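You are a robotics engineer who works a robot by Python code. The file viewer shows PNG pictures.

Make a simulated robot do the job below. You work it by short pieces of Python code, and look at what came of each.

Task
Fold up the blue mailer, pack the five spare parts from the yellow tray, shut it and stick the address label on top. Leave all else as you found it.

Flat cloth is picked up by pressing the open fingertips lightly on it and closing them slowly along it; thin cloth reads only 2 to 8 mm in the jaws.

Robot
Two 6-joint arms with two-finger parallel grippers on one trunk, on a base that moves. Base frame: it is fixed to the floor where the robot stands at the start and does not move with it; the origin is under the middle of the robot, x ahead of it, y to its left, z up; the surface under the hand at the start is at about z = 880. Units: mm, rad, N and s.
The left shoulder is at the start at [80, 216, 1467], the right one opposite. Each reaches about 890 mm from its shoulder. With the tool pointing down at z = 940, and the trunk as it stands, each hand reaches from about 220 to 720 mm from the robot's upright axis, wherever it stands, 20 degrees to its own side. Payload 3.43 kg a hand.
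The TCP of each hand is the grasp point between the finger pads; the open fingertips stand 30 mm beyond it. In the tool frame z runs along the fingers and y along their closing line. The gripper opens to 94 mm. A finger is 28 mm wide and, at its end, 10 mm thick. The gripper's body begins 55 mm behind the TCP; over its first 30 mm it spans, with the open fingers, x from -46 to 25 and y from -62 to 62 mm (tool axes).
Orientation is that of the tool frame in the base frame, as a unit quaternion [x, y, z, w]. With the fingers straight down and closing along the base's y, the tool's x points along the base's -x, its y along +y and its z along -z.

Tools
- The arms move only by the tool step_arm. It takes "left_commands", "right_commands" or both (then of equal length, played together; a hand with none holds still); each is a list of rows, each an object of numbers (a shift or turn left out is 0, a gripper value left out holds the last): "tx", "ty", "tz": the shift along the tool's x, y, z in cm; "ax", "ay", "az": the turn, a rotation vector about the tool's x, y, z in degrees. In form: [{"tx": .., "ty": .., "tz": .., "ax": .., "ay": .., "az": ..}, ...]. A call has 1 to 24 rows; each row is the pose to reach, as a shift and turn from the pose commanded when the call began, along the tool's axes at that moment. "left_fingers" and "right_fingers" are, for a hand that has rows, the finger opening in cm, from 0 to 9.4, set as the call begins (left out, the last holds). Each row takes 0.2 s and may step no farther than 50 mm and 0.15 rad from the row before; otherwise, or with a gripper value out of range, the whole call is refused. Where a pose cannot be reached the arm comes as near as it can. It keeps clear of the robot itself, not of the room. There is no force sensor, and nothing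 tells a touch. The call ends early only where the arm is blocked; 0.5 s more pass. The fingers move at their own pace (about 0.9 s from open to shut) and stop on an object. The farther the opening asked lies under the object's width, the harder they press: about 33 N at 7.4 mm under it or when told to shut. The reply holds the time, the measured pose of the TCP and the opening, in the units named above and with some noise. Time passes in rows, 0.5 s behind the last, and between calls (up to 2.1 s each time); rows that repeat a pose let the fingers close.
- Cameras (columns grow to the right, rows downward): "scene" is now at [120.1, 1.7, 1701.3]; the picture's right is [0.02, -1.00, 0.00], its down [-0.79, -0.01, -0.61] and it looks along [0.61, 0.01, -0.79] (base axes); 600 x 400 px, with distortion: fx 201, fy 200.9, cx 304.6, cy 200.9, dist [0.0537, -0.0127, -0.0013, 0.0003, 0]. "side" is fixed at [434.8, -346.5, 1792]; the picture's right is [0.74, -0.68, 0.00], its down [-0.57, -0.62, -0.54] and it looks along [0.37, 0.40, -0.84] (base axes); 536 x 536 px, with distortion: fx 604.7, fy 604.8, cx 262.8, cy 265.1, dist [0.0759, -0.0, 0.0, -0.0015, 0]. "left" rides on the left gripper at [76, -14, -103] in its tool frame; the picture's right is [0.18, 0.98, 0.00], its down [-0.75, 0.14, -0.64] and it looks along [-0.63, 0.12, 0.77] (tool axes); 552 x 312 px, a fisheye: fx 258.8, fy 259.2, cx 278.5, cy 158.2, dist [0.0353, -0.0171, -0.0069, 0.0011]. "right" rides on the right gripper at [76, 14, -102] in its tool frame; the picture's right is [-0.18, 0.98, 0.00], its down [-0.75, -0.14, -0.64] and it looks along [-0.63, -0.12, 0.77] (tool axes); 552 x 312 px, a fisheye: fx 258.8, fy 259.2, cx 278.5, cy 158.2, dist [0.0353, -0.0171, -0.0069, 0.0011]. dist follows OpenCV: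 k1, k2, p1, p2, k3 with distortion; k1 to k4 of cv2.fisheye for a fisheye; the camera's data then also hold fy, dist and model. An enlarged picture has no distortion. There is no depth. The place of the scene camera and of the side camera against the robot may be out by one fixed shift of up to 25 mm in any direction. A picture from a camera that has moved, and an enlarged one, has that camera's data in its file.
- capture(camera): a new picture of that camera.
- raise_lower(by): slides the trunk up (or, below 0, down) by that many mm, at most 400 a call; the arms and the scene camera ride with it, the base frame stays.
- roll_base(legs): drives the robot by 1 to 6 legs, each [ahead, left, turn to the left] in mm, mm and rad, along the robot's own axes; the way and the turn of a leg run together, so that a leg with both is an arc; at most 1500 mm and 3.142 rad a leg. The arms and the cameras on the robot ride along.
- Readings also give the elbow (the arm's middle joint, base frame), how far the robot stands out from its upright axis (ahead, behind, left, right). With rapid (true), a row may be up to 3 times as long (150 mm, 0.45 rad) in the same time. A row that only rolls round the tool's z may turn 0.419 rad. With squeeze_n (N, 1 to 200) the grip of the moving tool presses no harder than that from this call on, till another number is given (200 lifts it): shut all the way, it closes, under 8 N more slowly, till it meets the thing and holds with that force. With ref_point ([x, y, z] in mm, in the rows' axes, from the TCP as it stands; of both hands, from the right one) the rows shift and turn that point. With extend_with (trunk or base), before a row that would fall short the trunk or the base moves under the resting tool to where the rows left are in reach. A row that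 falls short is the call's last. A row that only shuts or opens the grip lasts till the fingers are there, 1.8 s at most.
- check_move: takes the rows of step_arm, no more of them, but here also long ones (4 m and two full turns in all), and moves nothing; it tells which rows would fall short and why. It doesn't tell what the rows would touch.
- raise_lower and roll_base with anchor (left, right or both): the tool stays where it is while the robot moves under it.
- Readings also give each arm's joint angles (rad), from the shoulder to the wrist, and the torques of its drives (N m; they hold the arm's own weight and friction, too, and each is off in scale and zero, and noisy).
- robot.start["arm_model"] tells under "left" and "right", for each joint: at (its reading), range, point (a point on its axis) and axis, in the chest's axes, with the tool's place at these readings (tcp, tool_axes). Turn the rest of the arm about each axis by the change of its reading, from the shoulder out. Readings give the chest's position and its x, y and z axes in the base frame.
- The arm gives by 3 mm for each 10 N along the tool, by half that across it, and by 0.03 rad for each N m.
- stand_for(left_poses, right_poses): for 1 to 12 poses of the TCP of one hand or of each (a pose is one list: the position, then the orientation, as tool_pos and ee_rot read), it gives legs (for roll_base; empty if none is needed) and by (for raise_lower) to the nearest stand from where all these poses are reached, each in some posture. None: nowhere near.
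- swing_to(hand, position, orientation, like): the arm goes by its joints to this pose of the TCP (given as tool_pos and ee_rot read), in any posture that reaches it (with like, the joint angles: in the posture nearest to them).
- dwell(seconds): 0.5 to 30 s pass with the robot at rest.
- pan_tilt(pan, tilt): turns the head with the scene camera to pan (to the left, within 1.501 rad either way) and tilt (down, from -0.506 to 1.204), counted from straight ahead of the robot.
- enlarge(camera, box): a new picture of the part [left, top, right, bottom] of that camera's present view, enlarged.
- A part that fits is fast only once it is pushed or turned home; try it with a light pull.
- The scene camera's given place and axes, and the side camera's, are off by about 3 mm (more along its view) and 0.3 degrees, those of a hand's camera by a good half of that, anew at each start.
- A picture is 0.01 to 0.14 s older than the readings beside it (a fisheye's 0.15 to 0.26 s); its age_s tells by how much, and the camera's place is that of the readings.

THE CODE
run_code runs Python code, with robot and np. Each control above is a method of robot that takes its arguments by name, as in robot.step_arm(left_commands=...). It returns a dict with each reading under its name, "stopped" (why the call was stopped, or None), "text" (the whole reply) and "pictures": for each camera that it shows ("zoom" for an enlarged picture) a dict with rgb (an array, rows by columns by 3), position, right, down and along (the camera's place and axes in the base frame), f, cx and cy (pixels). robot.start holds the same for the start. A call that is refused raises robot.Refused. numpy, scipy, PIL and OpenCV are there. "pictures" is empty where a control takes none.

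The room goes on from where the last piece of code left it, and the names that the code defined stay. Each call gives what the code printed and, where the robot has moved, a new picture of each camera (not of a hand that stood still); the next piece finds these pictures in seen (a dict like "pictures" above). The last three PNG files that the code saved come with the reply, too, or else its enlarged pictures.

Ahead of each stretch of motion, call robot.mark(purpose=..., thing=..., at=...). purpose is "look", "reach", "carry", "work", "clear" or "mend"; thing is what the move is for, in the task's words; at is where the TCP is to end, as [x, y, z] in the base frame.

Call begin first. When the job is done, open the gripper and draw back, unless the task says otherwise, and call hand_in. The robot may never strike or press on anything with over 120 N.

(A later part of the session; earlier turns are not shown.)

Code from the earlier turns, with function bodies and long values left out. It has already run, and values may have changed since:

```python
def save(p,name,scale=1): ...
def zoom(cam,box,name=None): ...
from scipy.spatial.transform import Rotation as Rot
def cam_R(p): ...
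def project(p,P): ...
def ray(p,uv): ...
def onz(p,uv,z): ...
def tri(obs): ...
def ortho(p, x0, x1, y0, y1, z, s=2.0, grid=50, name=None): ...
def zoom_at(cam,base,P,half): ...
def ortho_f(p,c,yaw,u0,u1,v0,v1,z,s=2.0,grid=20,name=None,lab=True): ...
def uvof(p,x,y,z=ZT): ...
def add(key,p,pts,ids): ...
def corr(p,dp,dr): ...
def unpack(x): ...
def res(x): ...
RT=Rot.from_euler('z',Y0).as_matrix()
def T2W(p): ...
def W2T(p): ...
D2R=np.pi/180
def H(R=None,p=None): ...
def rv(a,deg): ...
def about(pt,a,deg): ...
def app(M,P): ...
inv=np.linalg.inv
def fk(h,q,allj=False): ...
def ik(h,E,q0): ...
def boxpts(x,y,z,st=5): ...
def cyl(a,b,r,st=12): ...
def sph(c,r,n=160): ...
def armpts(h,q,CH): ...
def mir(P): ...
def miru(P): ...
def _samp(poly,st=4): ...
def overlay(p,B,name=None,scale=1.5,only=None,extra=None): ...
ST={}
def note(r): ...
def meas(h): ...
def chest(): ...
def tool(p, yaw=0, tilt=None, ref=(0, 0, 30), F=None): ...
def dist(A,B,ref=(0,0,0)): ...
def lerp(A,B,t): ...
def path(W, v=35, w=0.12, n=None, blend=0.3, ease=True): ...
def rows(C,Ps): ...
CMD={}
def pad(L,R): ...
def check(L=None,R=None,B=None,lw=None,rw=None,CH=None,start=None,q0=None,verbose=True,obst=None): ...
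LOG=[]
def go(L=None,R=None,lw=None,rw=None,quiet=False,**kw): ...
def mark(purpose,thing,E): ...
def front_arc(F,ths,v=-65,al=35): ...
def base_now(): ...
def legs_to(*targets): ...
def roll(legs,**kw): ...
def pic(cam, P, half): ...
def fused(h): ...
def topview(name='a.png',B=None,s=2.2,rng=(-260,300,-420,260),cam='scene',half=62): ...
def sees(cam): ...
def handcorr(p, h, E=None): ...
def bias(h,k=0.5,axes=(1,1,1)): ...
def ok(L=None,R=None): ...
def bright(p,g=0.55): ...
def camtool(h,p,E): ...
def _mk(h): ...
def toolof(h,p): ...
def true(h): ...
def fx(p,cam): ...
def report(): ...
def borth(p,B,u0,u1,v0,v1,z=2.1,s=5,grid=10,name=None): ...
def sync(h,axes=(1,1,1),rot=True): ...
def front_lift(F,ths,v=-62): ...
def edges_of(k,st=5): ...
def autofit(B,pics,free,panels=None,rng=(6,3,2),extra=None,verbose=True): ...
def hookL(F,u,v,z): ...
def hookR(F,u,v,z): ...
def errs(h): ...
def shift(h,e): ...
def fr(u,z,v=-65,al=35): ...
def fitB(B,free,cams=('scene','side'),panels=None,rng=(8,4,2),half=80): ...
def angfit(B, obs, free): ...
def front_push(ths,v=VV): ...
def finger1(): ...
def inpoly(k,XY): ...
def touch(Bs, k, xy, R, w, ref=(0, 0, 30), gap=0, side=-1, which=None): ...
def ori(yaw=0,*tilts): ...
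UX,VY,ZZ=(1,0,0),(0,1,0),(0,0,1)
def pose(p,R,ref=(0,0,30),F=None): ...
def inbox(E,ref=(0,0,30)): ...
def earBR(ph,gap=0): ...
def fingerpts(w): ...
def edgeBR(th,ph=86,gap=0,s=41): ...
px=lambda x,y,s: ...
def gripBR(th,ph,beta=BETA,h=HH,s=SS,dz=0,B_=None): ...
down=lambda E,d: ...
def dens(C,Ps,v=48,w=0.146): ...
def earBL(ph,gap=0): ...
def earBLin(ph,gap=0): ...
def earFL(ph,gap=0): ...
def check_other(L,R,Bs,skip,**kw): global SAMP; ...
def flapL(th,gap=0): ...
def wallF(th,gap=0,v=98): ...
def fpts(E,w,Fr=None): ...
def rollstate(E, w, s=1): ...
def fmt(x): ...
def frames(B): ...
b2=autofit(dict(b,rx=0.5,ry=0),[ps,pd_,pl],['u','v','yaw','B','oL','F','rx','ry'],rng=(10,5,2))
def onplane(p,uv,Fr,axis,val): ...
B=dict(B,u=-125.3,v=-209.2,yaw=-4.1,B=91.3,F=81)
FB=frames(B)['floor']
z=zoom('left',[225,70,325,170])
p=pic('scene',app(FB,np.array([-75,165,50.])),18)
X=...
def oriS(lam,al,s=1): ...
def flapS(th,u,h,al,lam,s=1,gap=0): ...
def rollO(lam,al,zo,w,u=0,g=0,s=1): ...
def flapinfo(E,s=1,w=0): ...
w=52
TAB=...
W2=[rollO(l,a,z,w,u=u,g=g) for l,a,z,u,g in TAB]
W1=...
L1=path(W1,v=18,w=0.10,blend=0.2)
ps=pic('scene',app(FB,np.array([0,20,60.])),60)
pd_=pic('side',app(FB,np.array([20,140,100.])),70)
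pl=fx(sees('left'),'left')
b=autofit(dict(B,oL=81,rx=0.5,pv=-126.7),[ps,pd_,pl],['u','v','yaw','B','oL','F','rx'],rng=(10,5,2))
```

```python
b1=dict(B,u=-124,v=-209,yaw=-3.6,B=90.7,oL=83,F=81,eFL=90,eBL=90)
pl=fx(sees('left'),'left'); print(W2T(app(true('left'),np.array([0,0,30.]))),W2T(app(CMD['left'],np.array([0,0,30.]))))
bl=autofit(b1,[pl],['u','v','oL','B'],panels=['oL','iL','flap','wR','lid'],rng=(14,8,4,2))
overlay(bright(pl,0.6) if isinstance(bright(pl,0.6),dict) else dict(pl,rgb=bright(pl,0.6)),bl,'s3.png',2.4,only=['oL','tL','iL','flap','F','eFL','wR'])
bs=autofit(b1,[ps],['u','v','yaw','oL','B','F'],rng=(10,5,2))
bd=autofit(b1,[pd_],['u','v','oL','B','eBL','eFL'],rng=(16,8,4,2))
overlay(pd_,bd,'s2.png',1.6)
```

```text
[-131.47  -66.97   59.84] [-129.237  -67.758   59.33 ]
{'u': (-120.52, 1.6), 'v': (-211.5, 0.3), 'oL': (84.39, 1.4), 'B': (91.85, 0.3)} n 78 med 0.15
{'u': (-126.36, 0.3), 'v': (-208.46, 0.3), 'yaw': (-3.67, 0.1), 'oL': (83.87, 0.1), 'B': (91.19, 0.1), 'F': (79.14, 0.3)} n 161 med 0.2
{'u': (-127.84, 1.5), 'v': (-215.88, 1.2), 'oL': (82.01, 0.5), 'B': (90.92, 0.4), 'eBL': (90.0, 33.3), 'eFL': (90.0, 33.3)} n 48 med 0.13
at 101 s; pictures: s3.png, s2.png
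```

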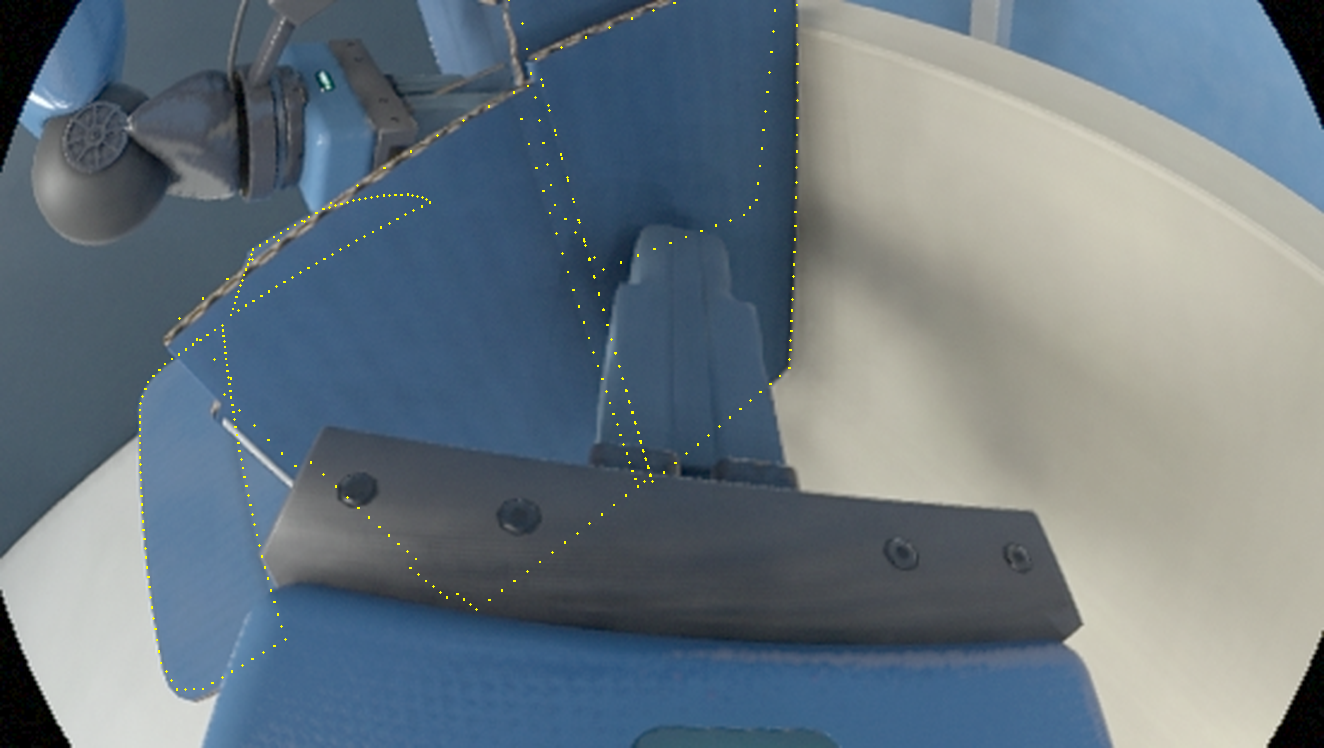

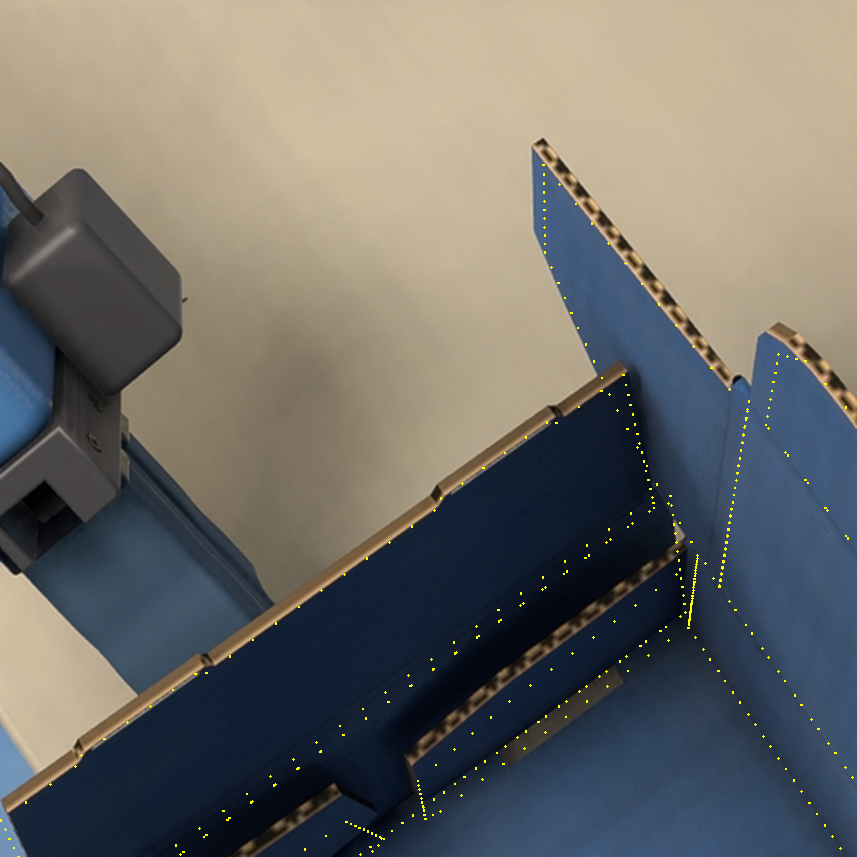

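```python
B=dict(B,u=-124.5,v=-208.6,yaw=-3.6,B=91,eFL=90,eBL=90); FB=frames(B)['floor']
w=52
TAB=[(53,20,57,4,6),(47,18,61,4,2),(39,16,61,4,1.5),(32,14,59,4,1.5),(25,12,55,4,1.5),(18,11,49,3,1.5)]
W2=[rollO(l,a,z,w,u=u,g=g) for l,a,z,u,g in TAB]
C=CMD['left']; S=[H(None,FB[:3,:3]@np.array([0,0.6,1.6])*k)@C for k in (1,2,3,4)]
L2=S+path([S[-1]]+W2,v=10,w=0.08)
for E in L2: a,o=rollstate(E,w); print(fmt(a),fmt(o),inbox(E))
print(len(L2),ok(L2))
check_other(L2,None,dict(B,oL=90),['oL','tL','iL'],lw=52)
mark('work','left side wall of the mailer',L2[-1])
go(L2,lw=w)
ps=pic('scene',app(FB,np.array([0,40,50.])),50); pd_=pic('side',app(FB,np.array([20,110,70.])),70); pl=fx(sees('left'),'left')
b=dict(B,oL=89,tL=55,iL=55)
overlay(ps,b,'s1.png',1.5); overlay(pd_,b,'s2.png',1.6); overlay(pl,b,'s3.png',2)
```

```text
None (29.2, 45.1) [-13.6 140.9  60.9]
(79.0, 0.6, -35.0) (29.8, 46.7) [-13.6 141.5  62.5]
(65.0, 1.4, -35.0) (30.4, 48.3) [-13.6 142.1  64.1]
(43.5, 0.1, -35.6) (31.0, 49.9) [-13.6 142.7  65.7]
(69.0, 1.6, -32.9) (26.6, 52.0) [-11.8 138.1  67.9]
(66.5, 11.0, -29.5) (18.6, 55.8) [ -8.6 129.9  71.7]
(66.5, 20.2, -26.2) (10.8, 59.6) [ -5.5 121.8  75.4]
(68.0, 29.2, -23.1) (4.2, 63.3) [ -2.9 114.2  78.8]
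(71.5, 33.5, -21.4) (2.3, 64.8) [ -2.  110.8  79.4]
(76.0, 36.1, -19.9) (1.7, 64.9) [ -1.2 108.7  78.4]
(81.0, 37.9, -18.4) (1.5, 64.0) [ -0.5 107.3  76.4]
(87.5, 39.6, -17.0) (1.5, 62.4) [  0.3 106.   73.5]
(94.0, 41.4, -15.6) (1.5, 60.1) [  1.  105.   69.8]
(101.5, 43.6, -14.6) (1.5, 57.0) [  1.4 104.1  65.1]
(109.5, 46.6, -14.1) (1.5, 53.2) [  1.4 103.2  59.6]
(112.5, 48.0, -14.0) (1.5, 51.7) [  1.4 103.   57.4]
16 True
n=16 arm-arm 95.47@15; left -dq -0.08@14; left body-box 30.33@15 wL; left body-z 51.79@0; left fing-box 1.64@0 eFL; left jointmargin 0.29@2 j5; left tip-z 30.54@0; right -dq -0.05@0; right body-box 0.87@15 F; right body-z 61.53@0; right fing-box 0.21@15 floor; right jointmargin 0.75@0 j5; right tip-z -9.26@0
STOPPED stopped in row 12 (left hand): the arm was blocked; the commanded pose is now the measured one
clock: 103.7
left_tool_pos: [506.7, -191.4, 983.8]
left_ee_rot: [0.126, 0.929, -0.334, 0.102]
left_grip_width: 48.2
left_joint angles: [0.309, 0.297, 0.0, 1.421, 0.724, -1.723, -0.387]
left_joint torques: [-3.91, 11.89, 0.26, 7.44, 2.2, 0.62, 0.02]
left_elbow: [170.6, -127.7, 1130.9]
right_tool_pos: [512.3, -464.6, 917.5]
right_ee_rot: [0.251, 0.942, -0.035, 0.221]
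right_grip_width: 6.8
right_joint angles: [-0.449, 0.295, 0.0, 1.309, -0.328, -1.286, 0.93]
right_joint torques: [-5.19, 13.03, -0.34, 3.71, 1.21, 0.2, -0.49]
right_elbow: [131.3, -539.3, 1130.8]
left joints allow a turn about the tool's z of: [2.618, -3.316]
trunk travel left (down, up): [-798.0, 42.0]
robot x, y, heading: [-59.8, -371.5, -0.078]
stands out: [609.0, 399.0, 415.0, 356.0]
chest position: [-61.5, -371.9, 1465.0]
chest axes: [[0.9968, -0.0797, -0.0015], [0.0797, 0.9968, 0.0012], [0.0014, -0.0013, 1.0]]
head pan, tilt: [0.019, 0.918]
stopped in row 12 (left hand): the arm was blocked; the commanded pose is now the measured one
left tip [-118.4  -80.6   82. ] err [-1.7 25.4 24.6] rot err [-20.09  -3.34  -6.73] w 48.2 tq [-3.91, 11.89, 0.26, 7.44, 2.2, 0.62, 0.02]
right tip [ -85.3 -334.5   11.3] err [  8.5 -13.8  14.3] rot err [ 2.13 -0.38 -1.77] w 6.8 tq [-5.19, 13.03, -0.34, 3.71, 1.21, 0.2, -0.49]
Traceback (most recent call last):
  File "code89", line 12, in <module>
    go(L2,lw=w)
    ~~^^^^^^^^^
RuntimeError: stopped
at 104 s; pictures: scene, right, left, side
```

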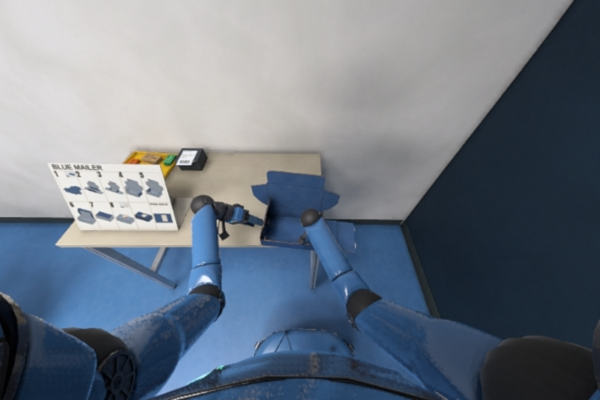

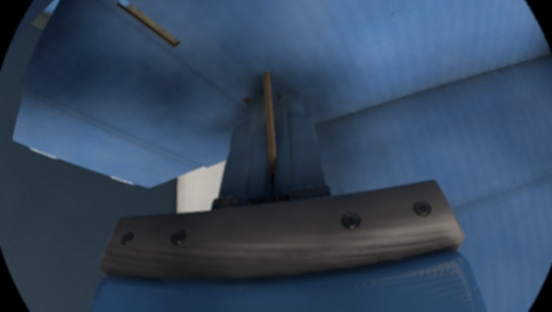

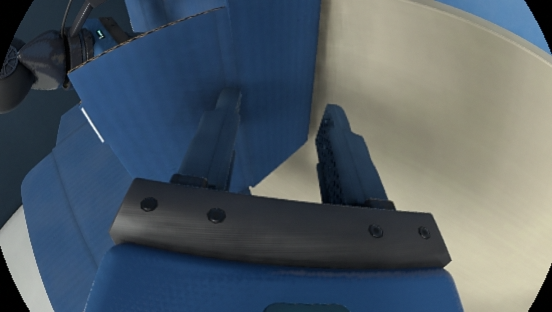

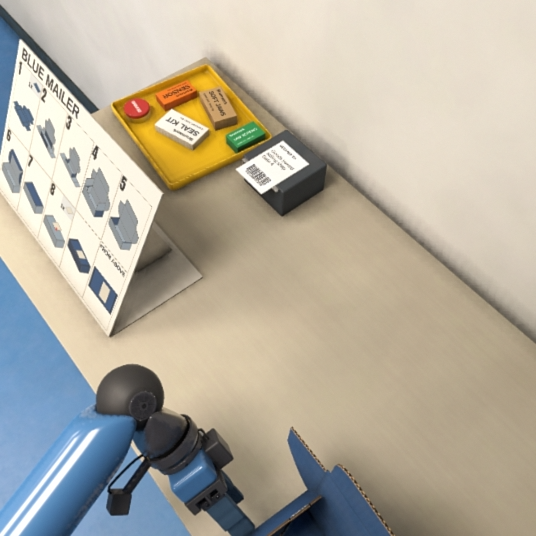

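```python
ps=pic('scene',app(FB,np.array([0,-10,70.])),60); save(dict(ps,rgb=bright(ps,0.75)),'s1.png',1.7)
pd_=pic('side',app(FB,np.array([20,110,70.])),70); save(dict(pd_,rgb=bright(pd_,0.7)),'s2.png',1.6)
pl=fx(sees('left'),'left'); save(dict(pl,rgb=bright(pl,0.7)),'s3.png',2.2)
report(); print(inbox(CMD['left']),inbox(true('left')),inbox(CMD['right']),inbox(true('right')))
print(LOG[-1] if len(str(LOG[-1]))<600 else str(LOG[-1])[:600])
```

```text
left tip [-119.5  -78.5   82.4] err [-2.8 27.4 25. ] rot err [-20.    -3.3   -6.56] w 48.2 tq [-3.91, 11.89, 0.26, 7.44, 2.2, 0.62, 0.02]
right tip [ -85.3 -334.5   11.3] err [  8.5 -13.8  14.3] rot err [ 2.13 -0.38 -1.77] w 6.8 tq [-5.19, 13.03, -0.34, 3.71, 1.21, 0.2, -0.49]
[  1.4 103.   57.4] [ -3.2 130.1  82.4] [  37.7 -109.9   -3. ] [  47.  -123.2   11.3]
({'left': array([[  -0.972,    0.188,    0.138,  504.459],
       [   0.134,    0.934,   -0.331, -226.393],
       [  -0.191,   -0.303,   -0.934,  966.18 ],
       [   0.   ,    0.   ,    0.   ,    1.   ]]), 'right': array([[  -0.795,    0.458,    0.397,  503.552],
       [   0.414,    0.889,   -0.194, -446.303],
       [  -0.442,    0.01 ,   -0.897,  904.68 ],
       [   0.   ,    0.   ,    0.   ,    1.   ]])}, {'stopped': 'stopped in row 12 (left hand): the arm was blocked; the commanded pose is now the measured one', 'clock': 103.7, 'left_tool_pos': [506.7, -191.4, 983.8], 'left_ee_rot': [0
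at 104 s; pictures: s1.png, s2.png, s3.png
```

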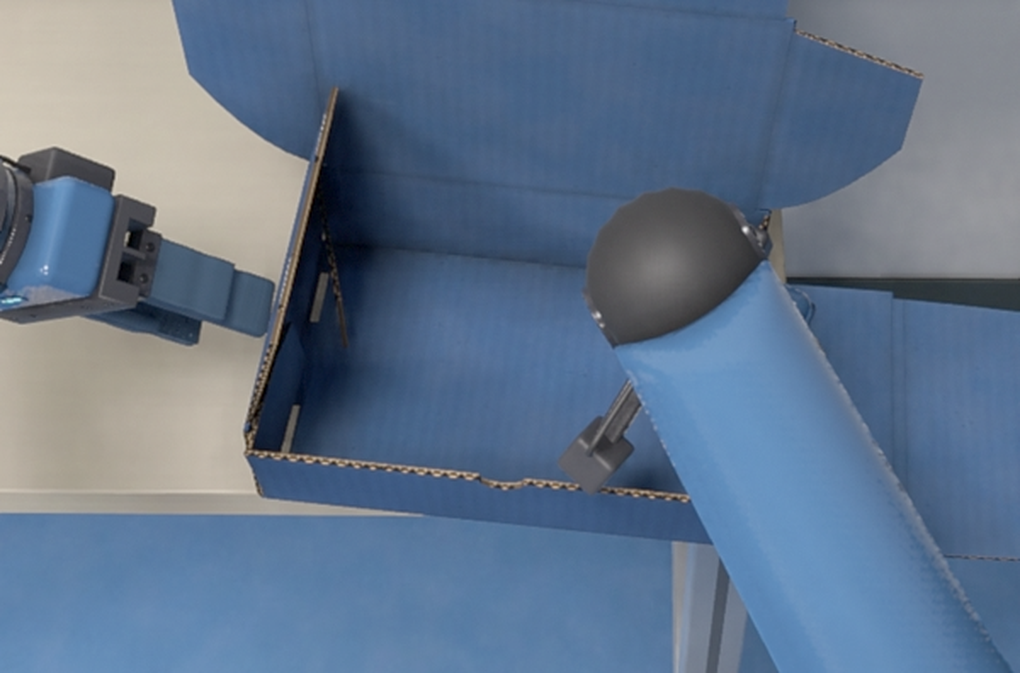

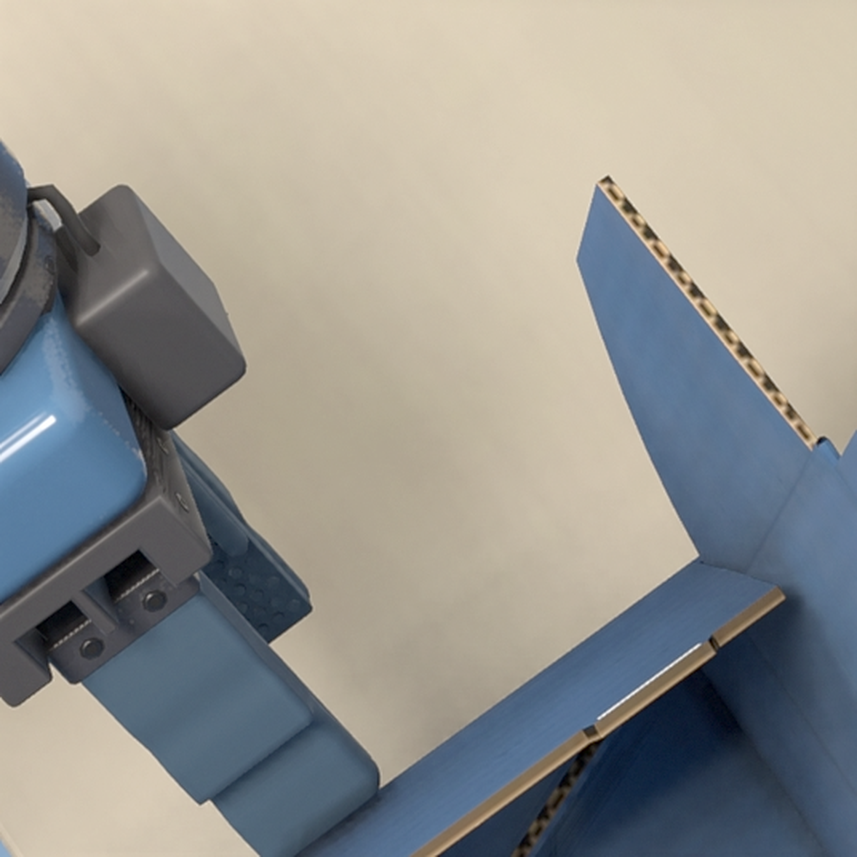

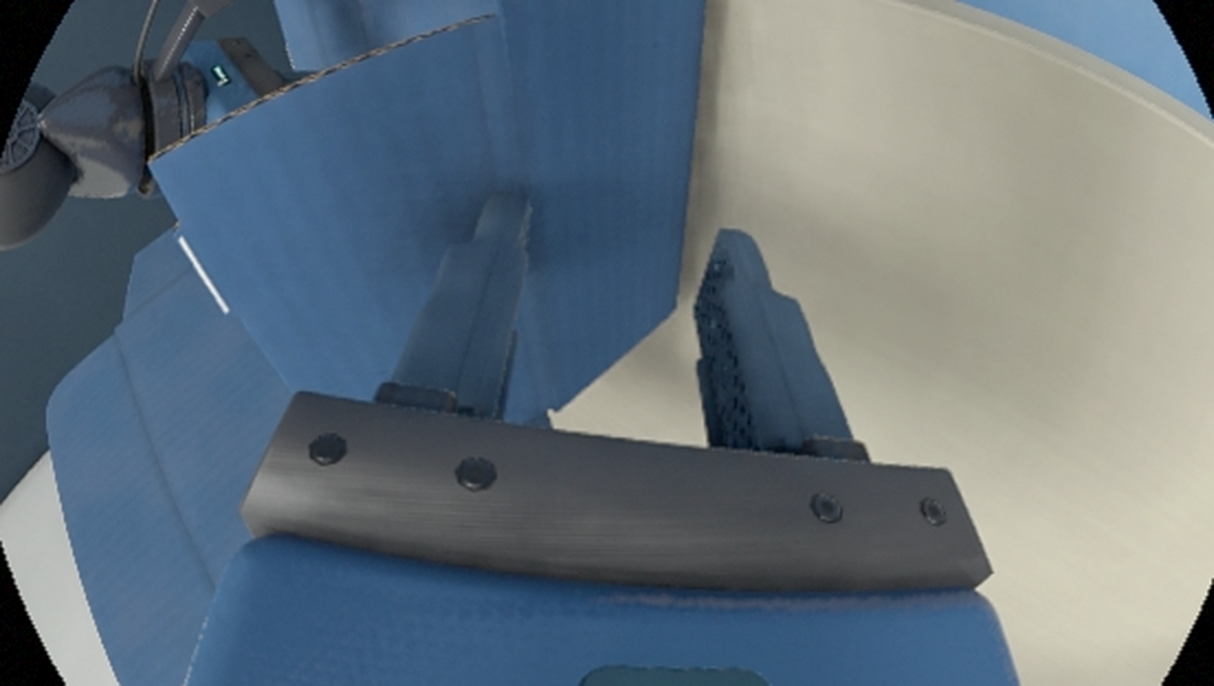

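```python
for l in LOG[-3:]:
    s=l[1]
    for k in ['clock','robot x, y, heading','chest position','chest axes','head pan, tilt','right_tool_pos','right_joint angles','right_joint torques','left_tool_pos','left_joint angles','left_joint torques','left_grip_width']: print('  ',k,s.get(k))
    print()
r=robot.capture(camera='right'); print(r['text'][:1500])
b1=dict(B,u=-118,v=-228,yaw=-6,B=78,oL=95,tL=5,iL=5,F=81,eFL=90,eBL=112)
overlay(ps,b1,'s1.png',1.6)
```

```text
clock 98.1
   robot x, y, heading [-62.8, -372.0, -0.074]
   chest position [-66.4, -370.3, 1466.5]
   chest axes [[0.997, -0.0775, 0.0024], [0.0775, 0.997, 0.0002], [-0.0024, 0.0, 1.0]]
   head pan, tilt [0.019, 0.918]
   right_tool_pos [503.5, -446.3, 916.3]
   right_joint angles [-0.49, 0.302, 0.0, 1.278, -0.368, -1.278, 0.955]
   right_joint torques [-2.97, 3.47, -0.42, -1.81, 1.72, -0.35, -0.42]
   left_tool_pos [417.3, -154.4, 935.2]
   left_joint angles [0.421, -0.257, 0.0, 1.791, 0.805, -1.0, -0.501]
   left_joint torques [-0.06, 4.23, 0.34, 9.28, 1.37, 0.97, -0.23]
   left_grip_width 0.1

   clock 101.0
   robot x, y, heading [-62.8, -372.0, -0.076]
   chest position [-66.4, -369.9, 1466.5]
   chest axes [[0.997, -0.0777, 0.0024], [0.0777, 0.997, -0.0001], [-0.0024, 0.0003, 1.0]]
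   head pan, tilt [0.019, 0.918]
   right_tool_pos [503.3, -446.1, 916.0]
   right_joint angles [-0.494, 0.304, 0.0, 1.274, -0.377, -1.279, 0.951]
   right_joint torques [-1.92, 4.92, 0.41, -1.97, 1.67, -0.34, -0.06]
   left_tool_pos [494.2, -171.5, 955.1]
   left_joint angles [0.422, 0.349, 0.0, 1.11, 0.962, -1.702, -0.661]
   left_joint torques [-0.87, 12.13, 0.5, 7.76, 1.35, 0.19, -0.19]
   left_grip_width 0.1

   clock 103.7
   robot x, y, heading [-59.8, -371.5, -0.078]
   chest position [-61.5, -371.9, 1465.0]
   chest axes [[0.9968, -0.0797, -0.0015], [0.0797, 0.9968, 0.0012], [0.0014, -0.0013, 1.0]]
   head pan, tilt [0.019, 0.918]
   right_tool_pos [512.3, -464.6, 917.5]
   right_joint angles [-0.449, 0.295, 0.0, 1.309, -0.328, -1.286, 0.93]
   right_joint torques [-5.19, 13.03, -0.34, 3.71, 1.21, 0.2, -0.49]
   left_tool_pos [506.7, -191.4, 983.8]
   left_joint angles [0.309, 0.297, 0.0, 1.421, 0.724, -1.723, -0.387]
   left_joint torques [-3.91, 11.89, 0.26, 7.44, 2.2, 0.62, 0.02]
   left_grip_width 48.2

taken
at 104 s; pictures: s1.png
```

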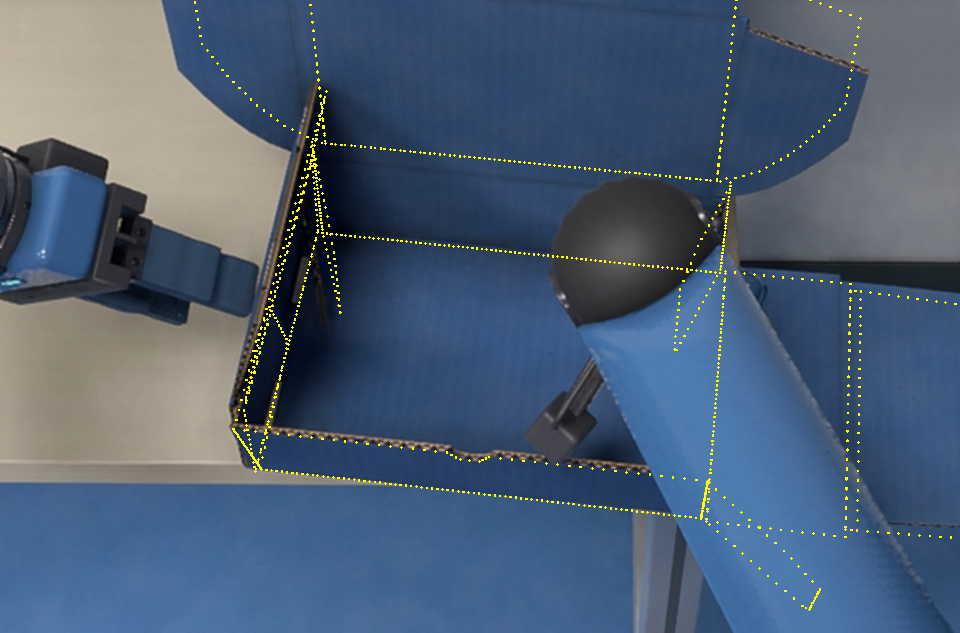

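```python
b1=dict(B,u=-118,v=-223,yaw=-6,B=89,oL=92,tL=3,iL=3,F=81,eFL=90,eBL=112)
ps=pic('scene',app(FB,np.array([0,-10,70.])),70)
pd_=pic('side',app(FB,np.array([20,110,70.])),90); pl=fx(sees('left'),'left'); pr=fx(sees('right'),'right')
b=autofit(b1,[ps],['u','v','yaw','B','lid','oL','iL','F','oR'],rng=(14,8,4,2))
overlay(dict(ps,rgb=bright(ps,0.75)),b,'s1.png',1.7); overlay(dict(pd_,rgb=bright(pd_,0.7)),b,'s2.png',1.6); overlay(dict(pr,rgb=bright(pr,0.7)),b,'s3.png',2)
```

```text
{'u': (-124.05, 0.8), 'v': (-225.15, 0.2), 'yaw': (-4.6, 0.1), 'B': (78.59, 0.9), 'lid': (10.14, 1.0), 'oL': (94.52, 0.2), 'iL': (10.68, 33.3), 'F': (87.09, 0.8), 'oR': (-102.15, 0.2)} n 185 med 0.45
at 104 s; pictures: s1.png, s2.png, s3.png
```

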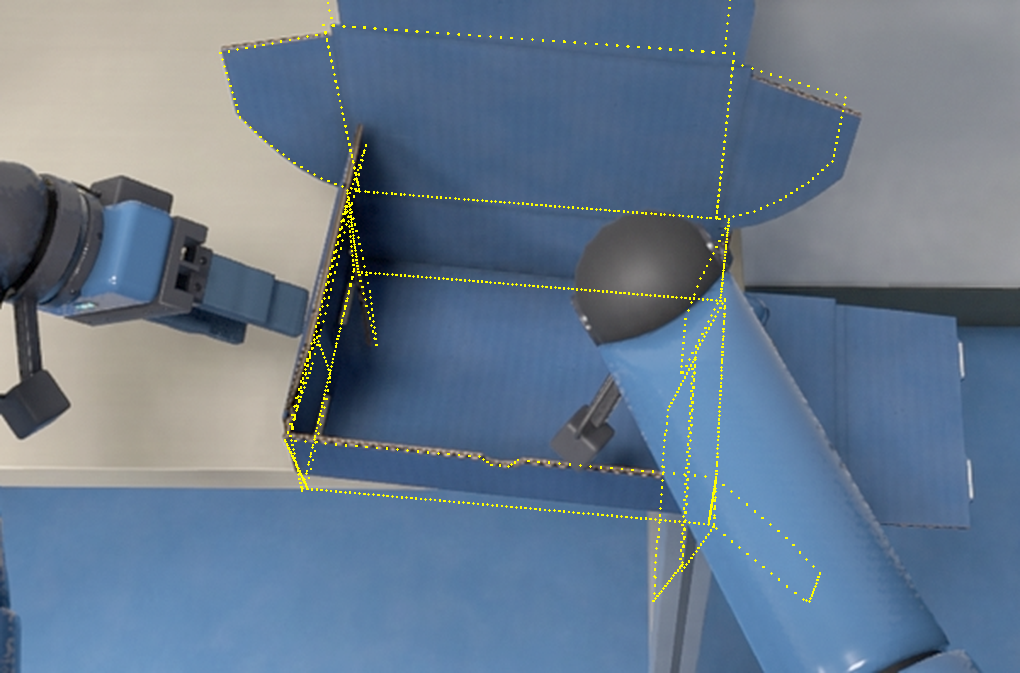

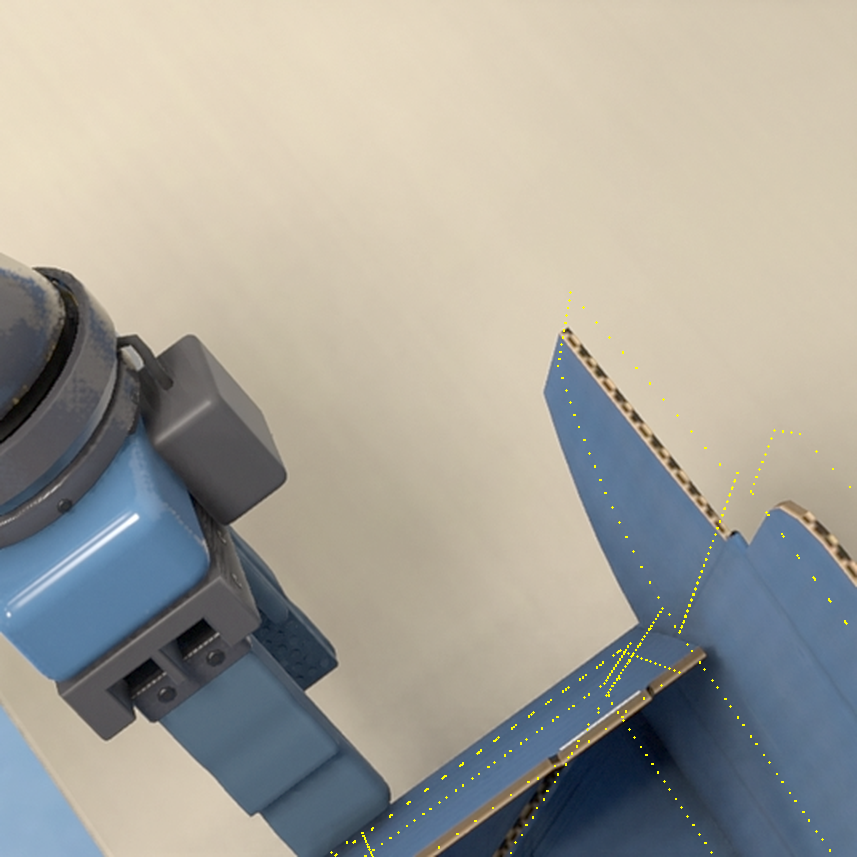

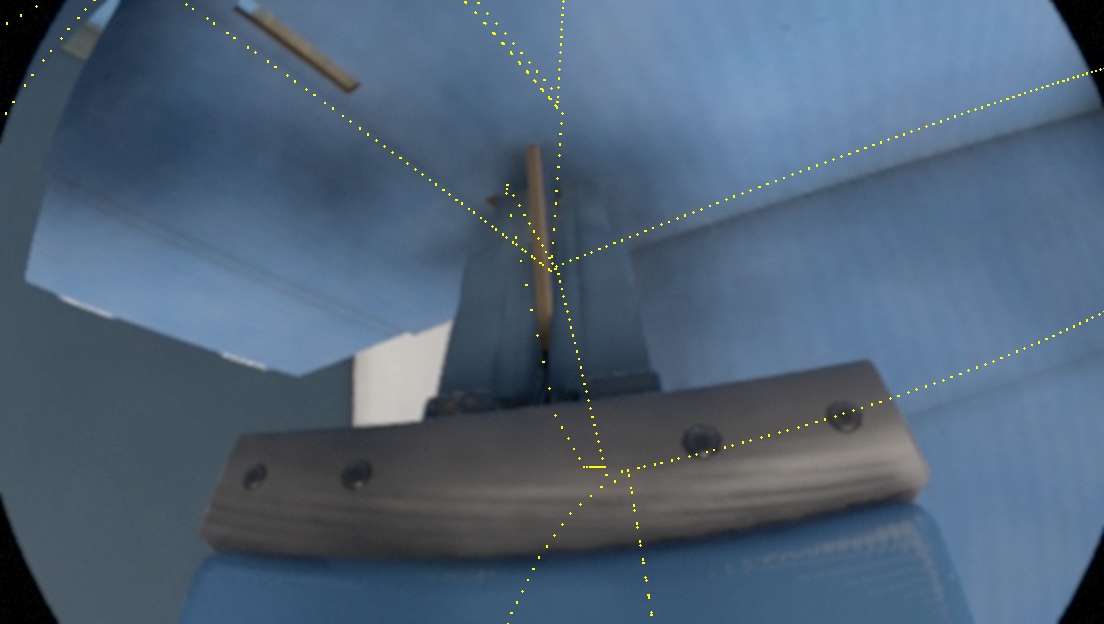

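```python
b1=dict(B,u=-117,v=-224,yaw=-5.6,B=93,oL=92,tL=3,iL=3,F=81,eFL=90,eBL=112,rx=2,pv=-126.7,oR=0)
b=autofit(b1,[ps,pd_,pr],['u','v','yaw','B','rx'],panels=['floor','B','lid','flap','wL','wR','oR','iR'],rng=(14,8,4,2))
overlay(dict(ps,rgb=bright(ps,0.75)),b,'s1.png',1.7); overlay(dict(pd_,rgb=bright(pd_,0.7)),b,'s2.png',1.6); overlay(dict(pl,rgb=bright(pl,0.7)),b,'s3.png',2)
```

```text
{'u': (-113.85, 0.5), 'v': (-221.52, 0.3), 'yaw': (-3.26, 0.2), 'B': (90.89, 0.2), 'rx': (3.95, 0.1)} n 160 med 0.77
at 104 s; pictures: s1.png, s2.png, s3.png
```

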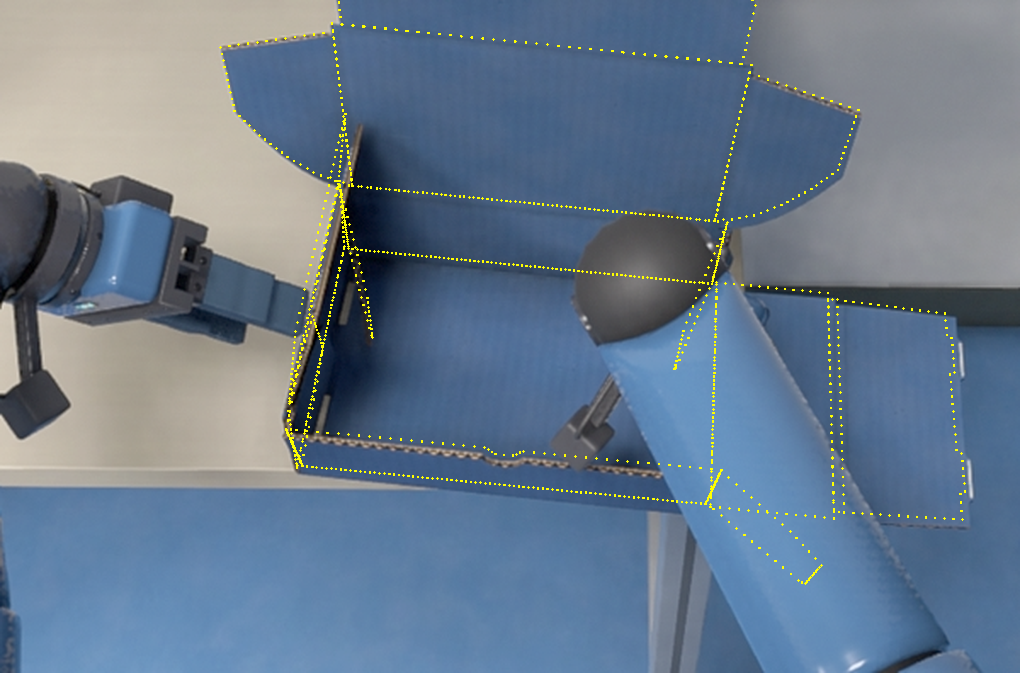

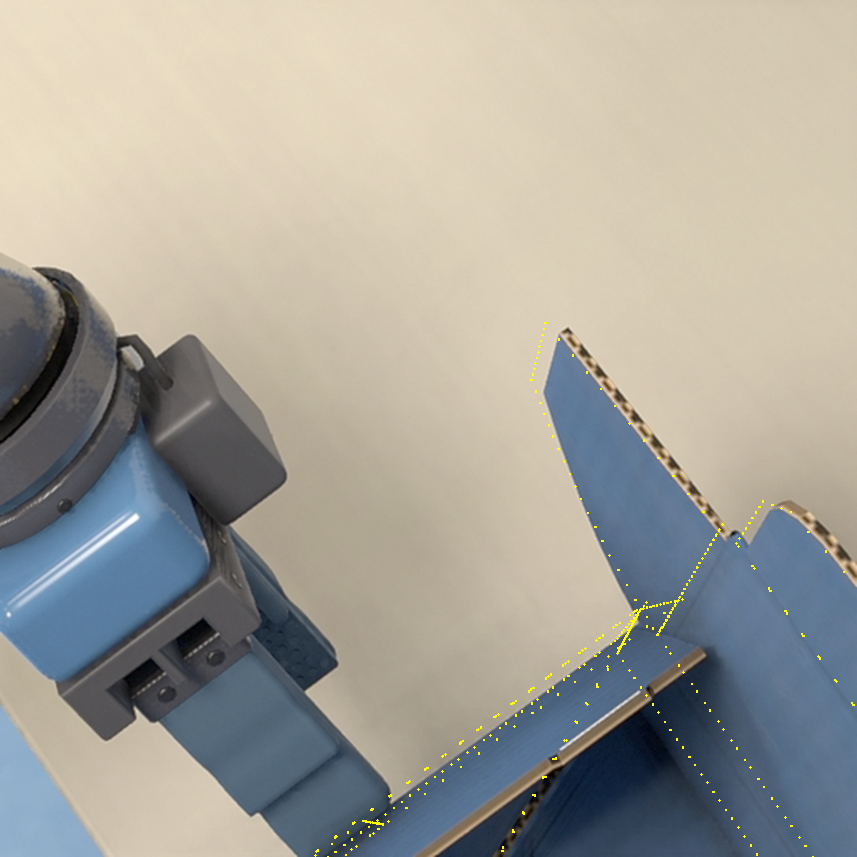

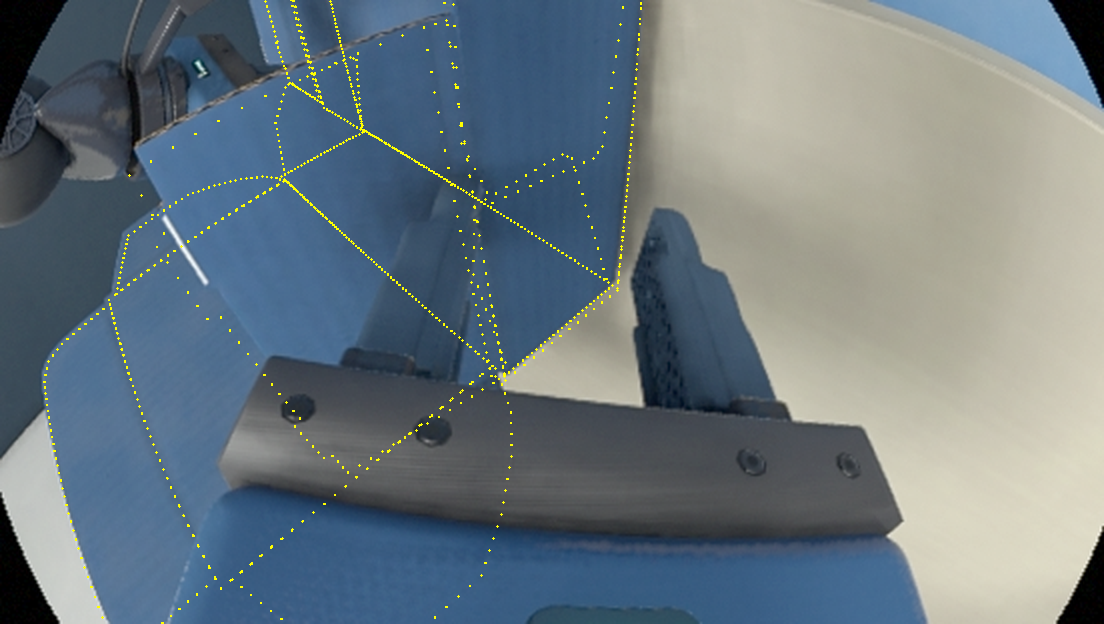

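```python
OLD=dict(CMD)
for h in ('left','right'):
    for nm,E in (('meas',meas(h)),('fk',chest()@fk(h,ST[h+'_joint angles']) if False else fused(h)),('true',true(h)),('true',true(h))):
        a=Rot.from_matrix(E[:3,:3]@OLD[h][:3,:3].T).as_rotvec()@RT/D2R
        print(h,nm,np.round(W2T(app(E,np.array([0,0,30.]))),1),np.round(a,2))
print(errs('left'),errs('right'))
```

```text
left meas [-117.3  -80.4   80.3] [-19.95  -3.22  -6.74]
left fk [-117.8  -80.    80.6] [-19.95  -3.3   -6.75]
left true [-119.5  -78.5   82.4] [-20.    -3.3   -6.56]
left true [-119.5  -78.5   82.4] [-20.    -3.3   -6.56]
right meas [ -83.7 -337.7    9.7] [ 2.05 -0.34 -2.01]
right fk [ -84.5 -336.9    9.8] [ 2.08 -0.39 -1.94]
right true [ -85.3 -334.5   11.3] [ 2.13 -0.38 -1.77]
right true [ -85.3 -334.5   11.3] [ 2.13 -0.38 -1.77]
[[-0.356 35.063 17.62 ]
 [-1.443 35.788 18.212]
 [-2.636 36.913 19.641]] [[ 10.079 -17.599  12.82 ]
 [  8.479 -15.937  13.068]
 [  8.5   -14.448  14.404]]
at 104 s; pictures: none, as the robot has not moved
```

```python
for h in ('left','right'): CMD[h]=lerp(fused(h),true(h),0.5)
B=dict(B,u=-117.5,v=-222.8,yaw=-4.2,B=91); FB=frames(B)['floor']
tipR=app(CMD['right'],np.array([0,0,30.]))
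Rn=Rot.from_rotvec(RT@np.array([0,0,-1.2])*D2R).as_matrix()@OLD['right'][:3,:3]
RH2=H(Rn,tipR-Rn@np.array([0,0,30.])); RH2=down(RH2,W2T(tipR)[2]+3.5)
print(inbox(CMD['right']),inbox(RH2))
def rollI(th,ph,r,lam,al,w,u=0,s=1,gap=0):
    o,t,i=('oL','tL','iL') if s>0 else ('oR','tR','iR')
    Bs=dict(B,**{o:th,t:ph/2,i:ph/2}); M=frames(Bs)[i]; R=oriS(lam,al,s)
    ref=np.array([0,-s*(w/2+5),30.]); E=H(FB[:3,:3]@R,[0,0,0]); E[:3,3]=app(M,np.array([u,s*(209+r),0.]))-E[:3,:3]@ref
    fp=np.array(fingerpts(w)); X=app(inv(M)@E,fp[s*fp[:,1]<0]); m=(s*X[:,1]>209)&(s*X[:,1]<282.5)
    E[:3,3]+=M[:3,2]*(-X[m,2].max()-gap); return E
def tips(E,w,s=1):
    return fmt(app(inv(FB)@E,np.array([0,-s*(w/2+5),30.]))),fmt(app(inv(FB)@E,np.array([0,s*(w/2+1.6),30.])))
C=CMD['left']; print(tips(C,48))
w=60
EA=rollI(83,9,42,48,18,w,u=-10)
E1=H(None,FB[:3,:3]@np.array([0,18,-2]))@C
L=path([C,E1,EA],v=10,w=0.08,blend=0.25)
for E in L: print(tips(E,w))
R=path([CMD['right'],RH2],n=4); R+= [RH2]*(len(L)-len(R))
print(ok(L,R)); check_other(L,R,dict(B,oL=83),['oL','tL','iL'],lw=w)
```

```text
[  40.8 -110.2   10.6] [  40.8 -110.2   -3.5]
((-17.1, 120.4, 98.7), (-6.8, 163.1, 66.3))
((-18.2, 120.6, 101.7), (-5.7, 172.7, 62.2))
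((-17.8, 129.5, 102.0), (-5.1, 181.2, 62.0))
((-14.9, 134.8, 110.3), (-1.2, 184.0, 67.5))
((-11.4, 136.7, 120.7), (3.4, 182.6, 74.8))
((-10.0, 137.4, 124.8), (5.3, 182.0, 77.7))
True
n=5 left -dq -0.07@3; left body-box 55.69@0 wL; left body-z 100.61@1; left fing-box 20.32@0 eFL; left jointmargin 0.24@4 j5; left tip-z 55.17@1; right -dq -0.02@2; right body-box 2.2@1 F; right body-z 61.05@3; right fing-box 0.17@3 floor; right jointmargin 0.72@0 j5; right tip-z -9.73@4
at 104 s; pictures: scene, side
```

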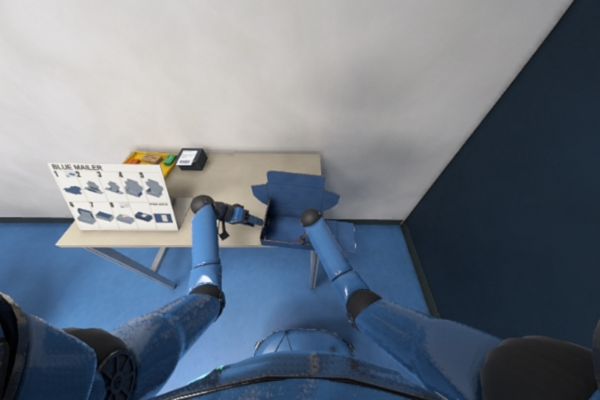

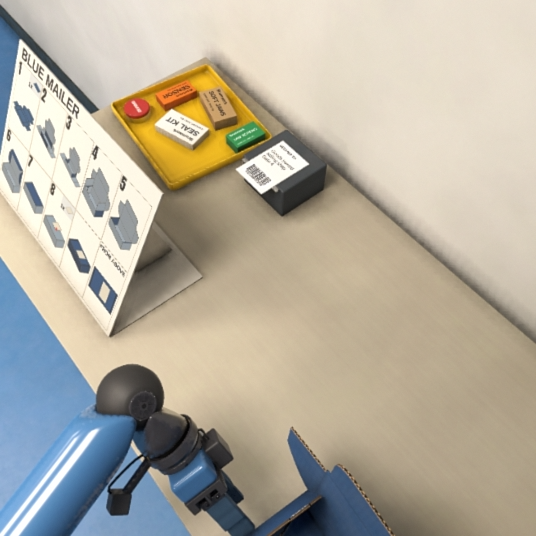

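```python
L=[H(None,FB[:3,:3]@np.array([0,8,-1]))@C,H(None,FB[:3,:3]@np.array([0,15,-2]))@C,E1]+path([E1,EA],n=4)
R=[CMD['right']]+path([CMD['right'],RH2],n=3); R+= [RH2]*(len(L)-len(R))
mark('mend','left side wall of the mailer',L[-1])
go(L,R,lw=w)
ps=pic('scene',app(FB,np.array([0,0,70.])),70)
pd_=pic('side',app(FB,np.array([20,110,70.])),90); pl=fx(sees('left'),'left'); pr=fx(sees('right'),'right')
b=autofit(dict(B,oL=83,tL=4,iL=4,rx=0.3,pv=-126.7),[ps,pd_,pr],['u','v','yaw','B','rx'],panels=['floor','B','lid','flap','wL','wR','oR','iR'],rng=(10,6,3,2))
overlay(dict(ps,rgb=bright(ps,0.75)),b,'s1.png',1.7); overlay(dict(pd_,rgb=bright(pd_,0.7)),b,'s2.png',1.6); overlay(dict(pl,rgb=bright(pl,0.7)),b,'s3.png',2)
```

```text
left tip [-108.6  -63.2  102.4] err [-0.9 -0.9  2.3] rot err [-0.23 -0.67  0.66] w 60.1 tq [-0.04, 12.53, 1.14, 8.11, 0.96, 0.33, -0.18]
right tip [ -86.8 -331.2    8.9] err [-1.9  4.4 12.4] rot err [-0.82 -1.28  0.25] w 6.8 tq [-2.3, 3.64, 0.04, -2.92, 2.21, -0.01, -0.3]
{'u': (-119.63, 0.3), 'v': (-217.94, 0.3), 'yaw': (-4.07, 0.1), 'B': (91.39, 0.1), 'rx': (0.57, 0.1)} n 184 med 0.43
at 106 s; pictures: scene, right, left, side, s1.png, s2.png, s3.png
```

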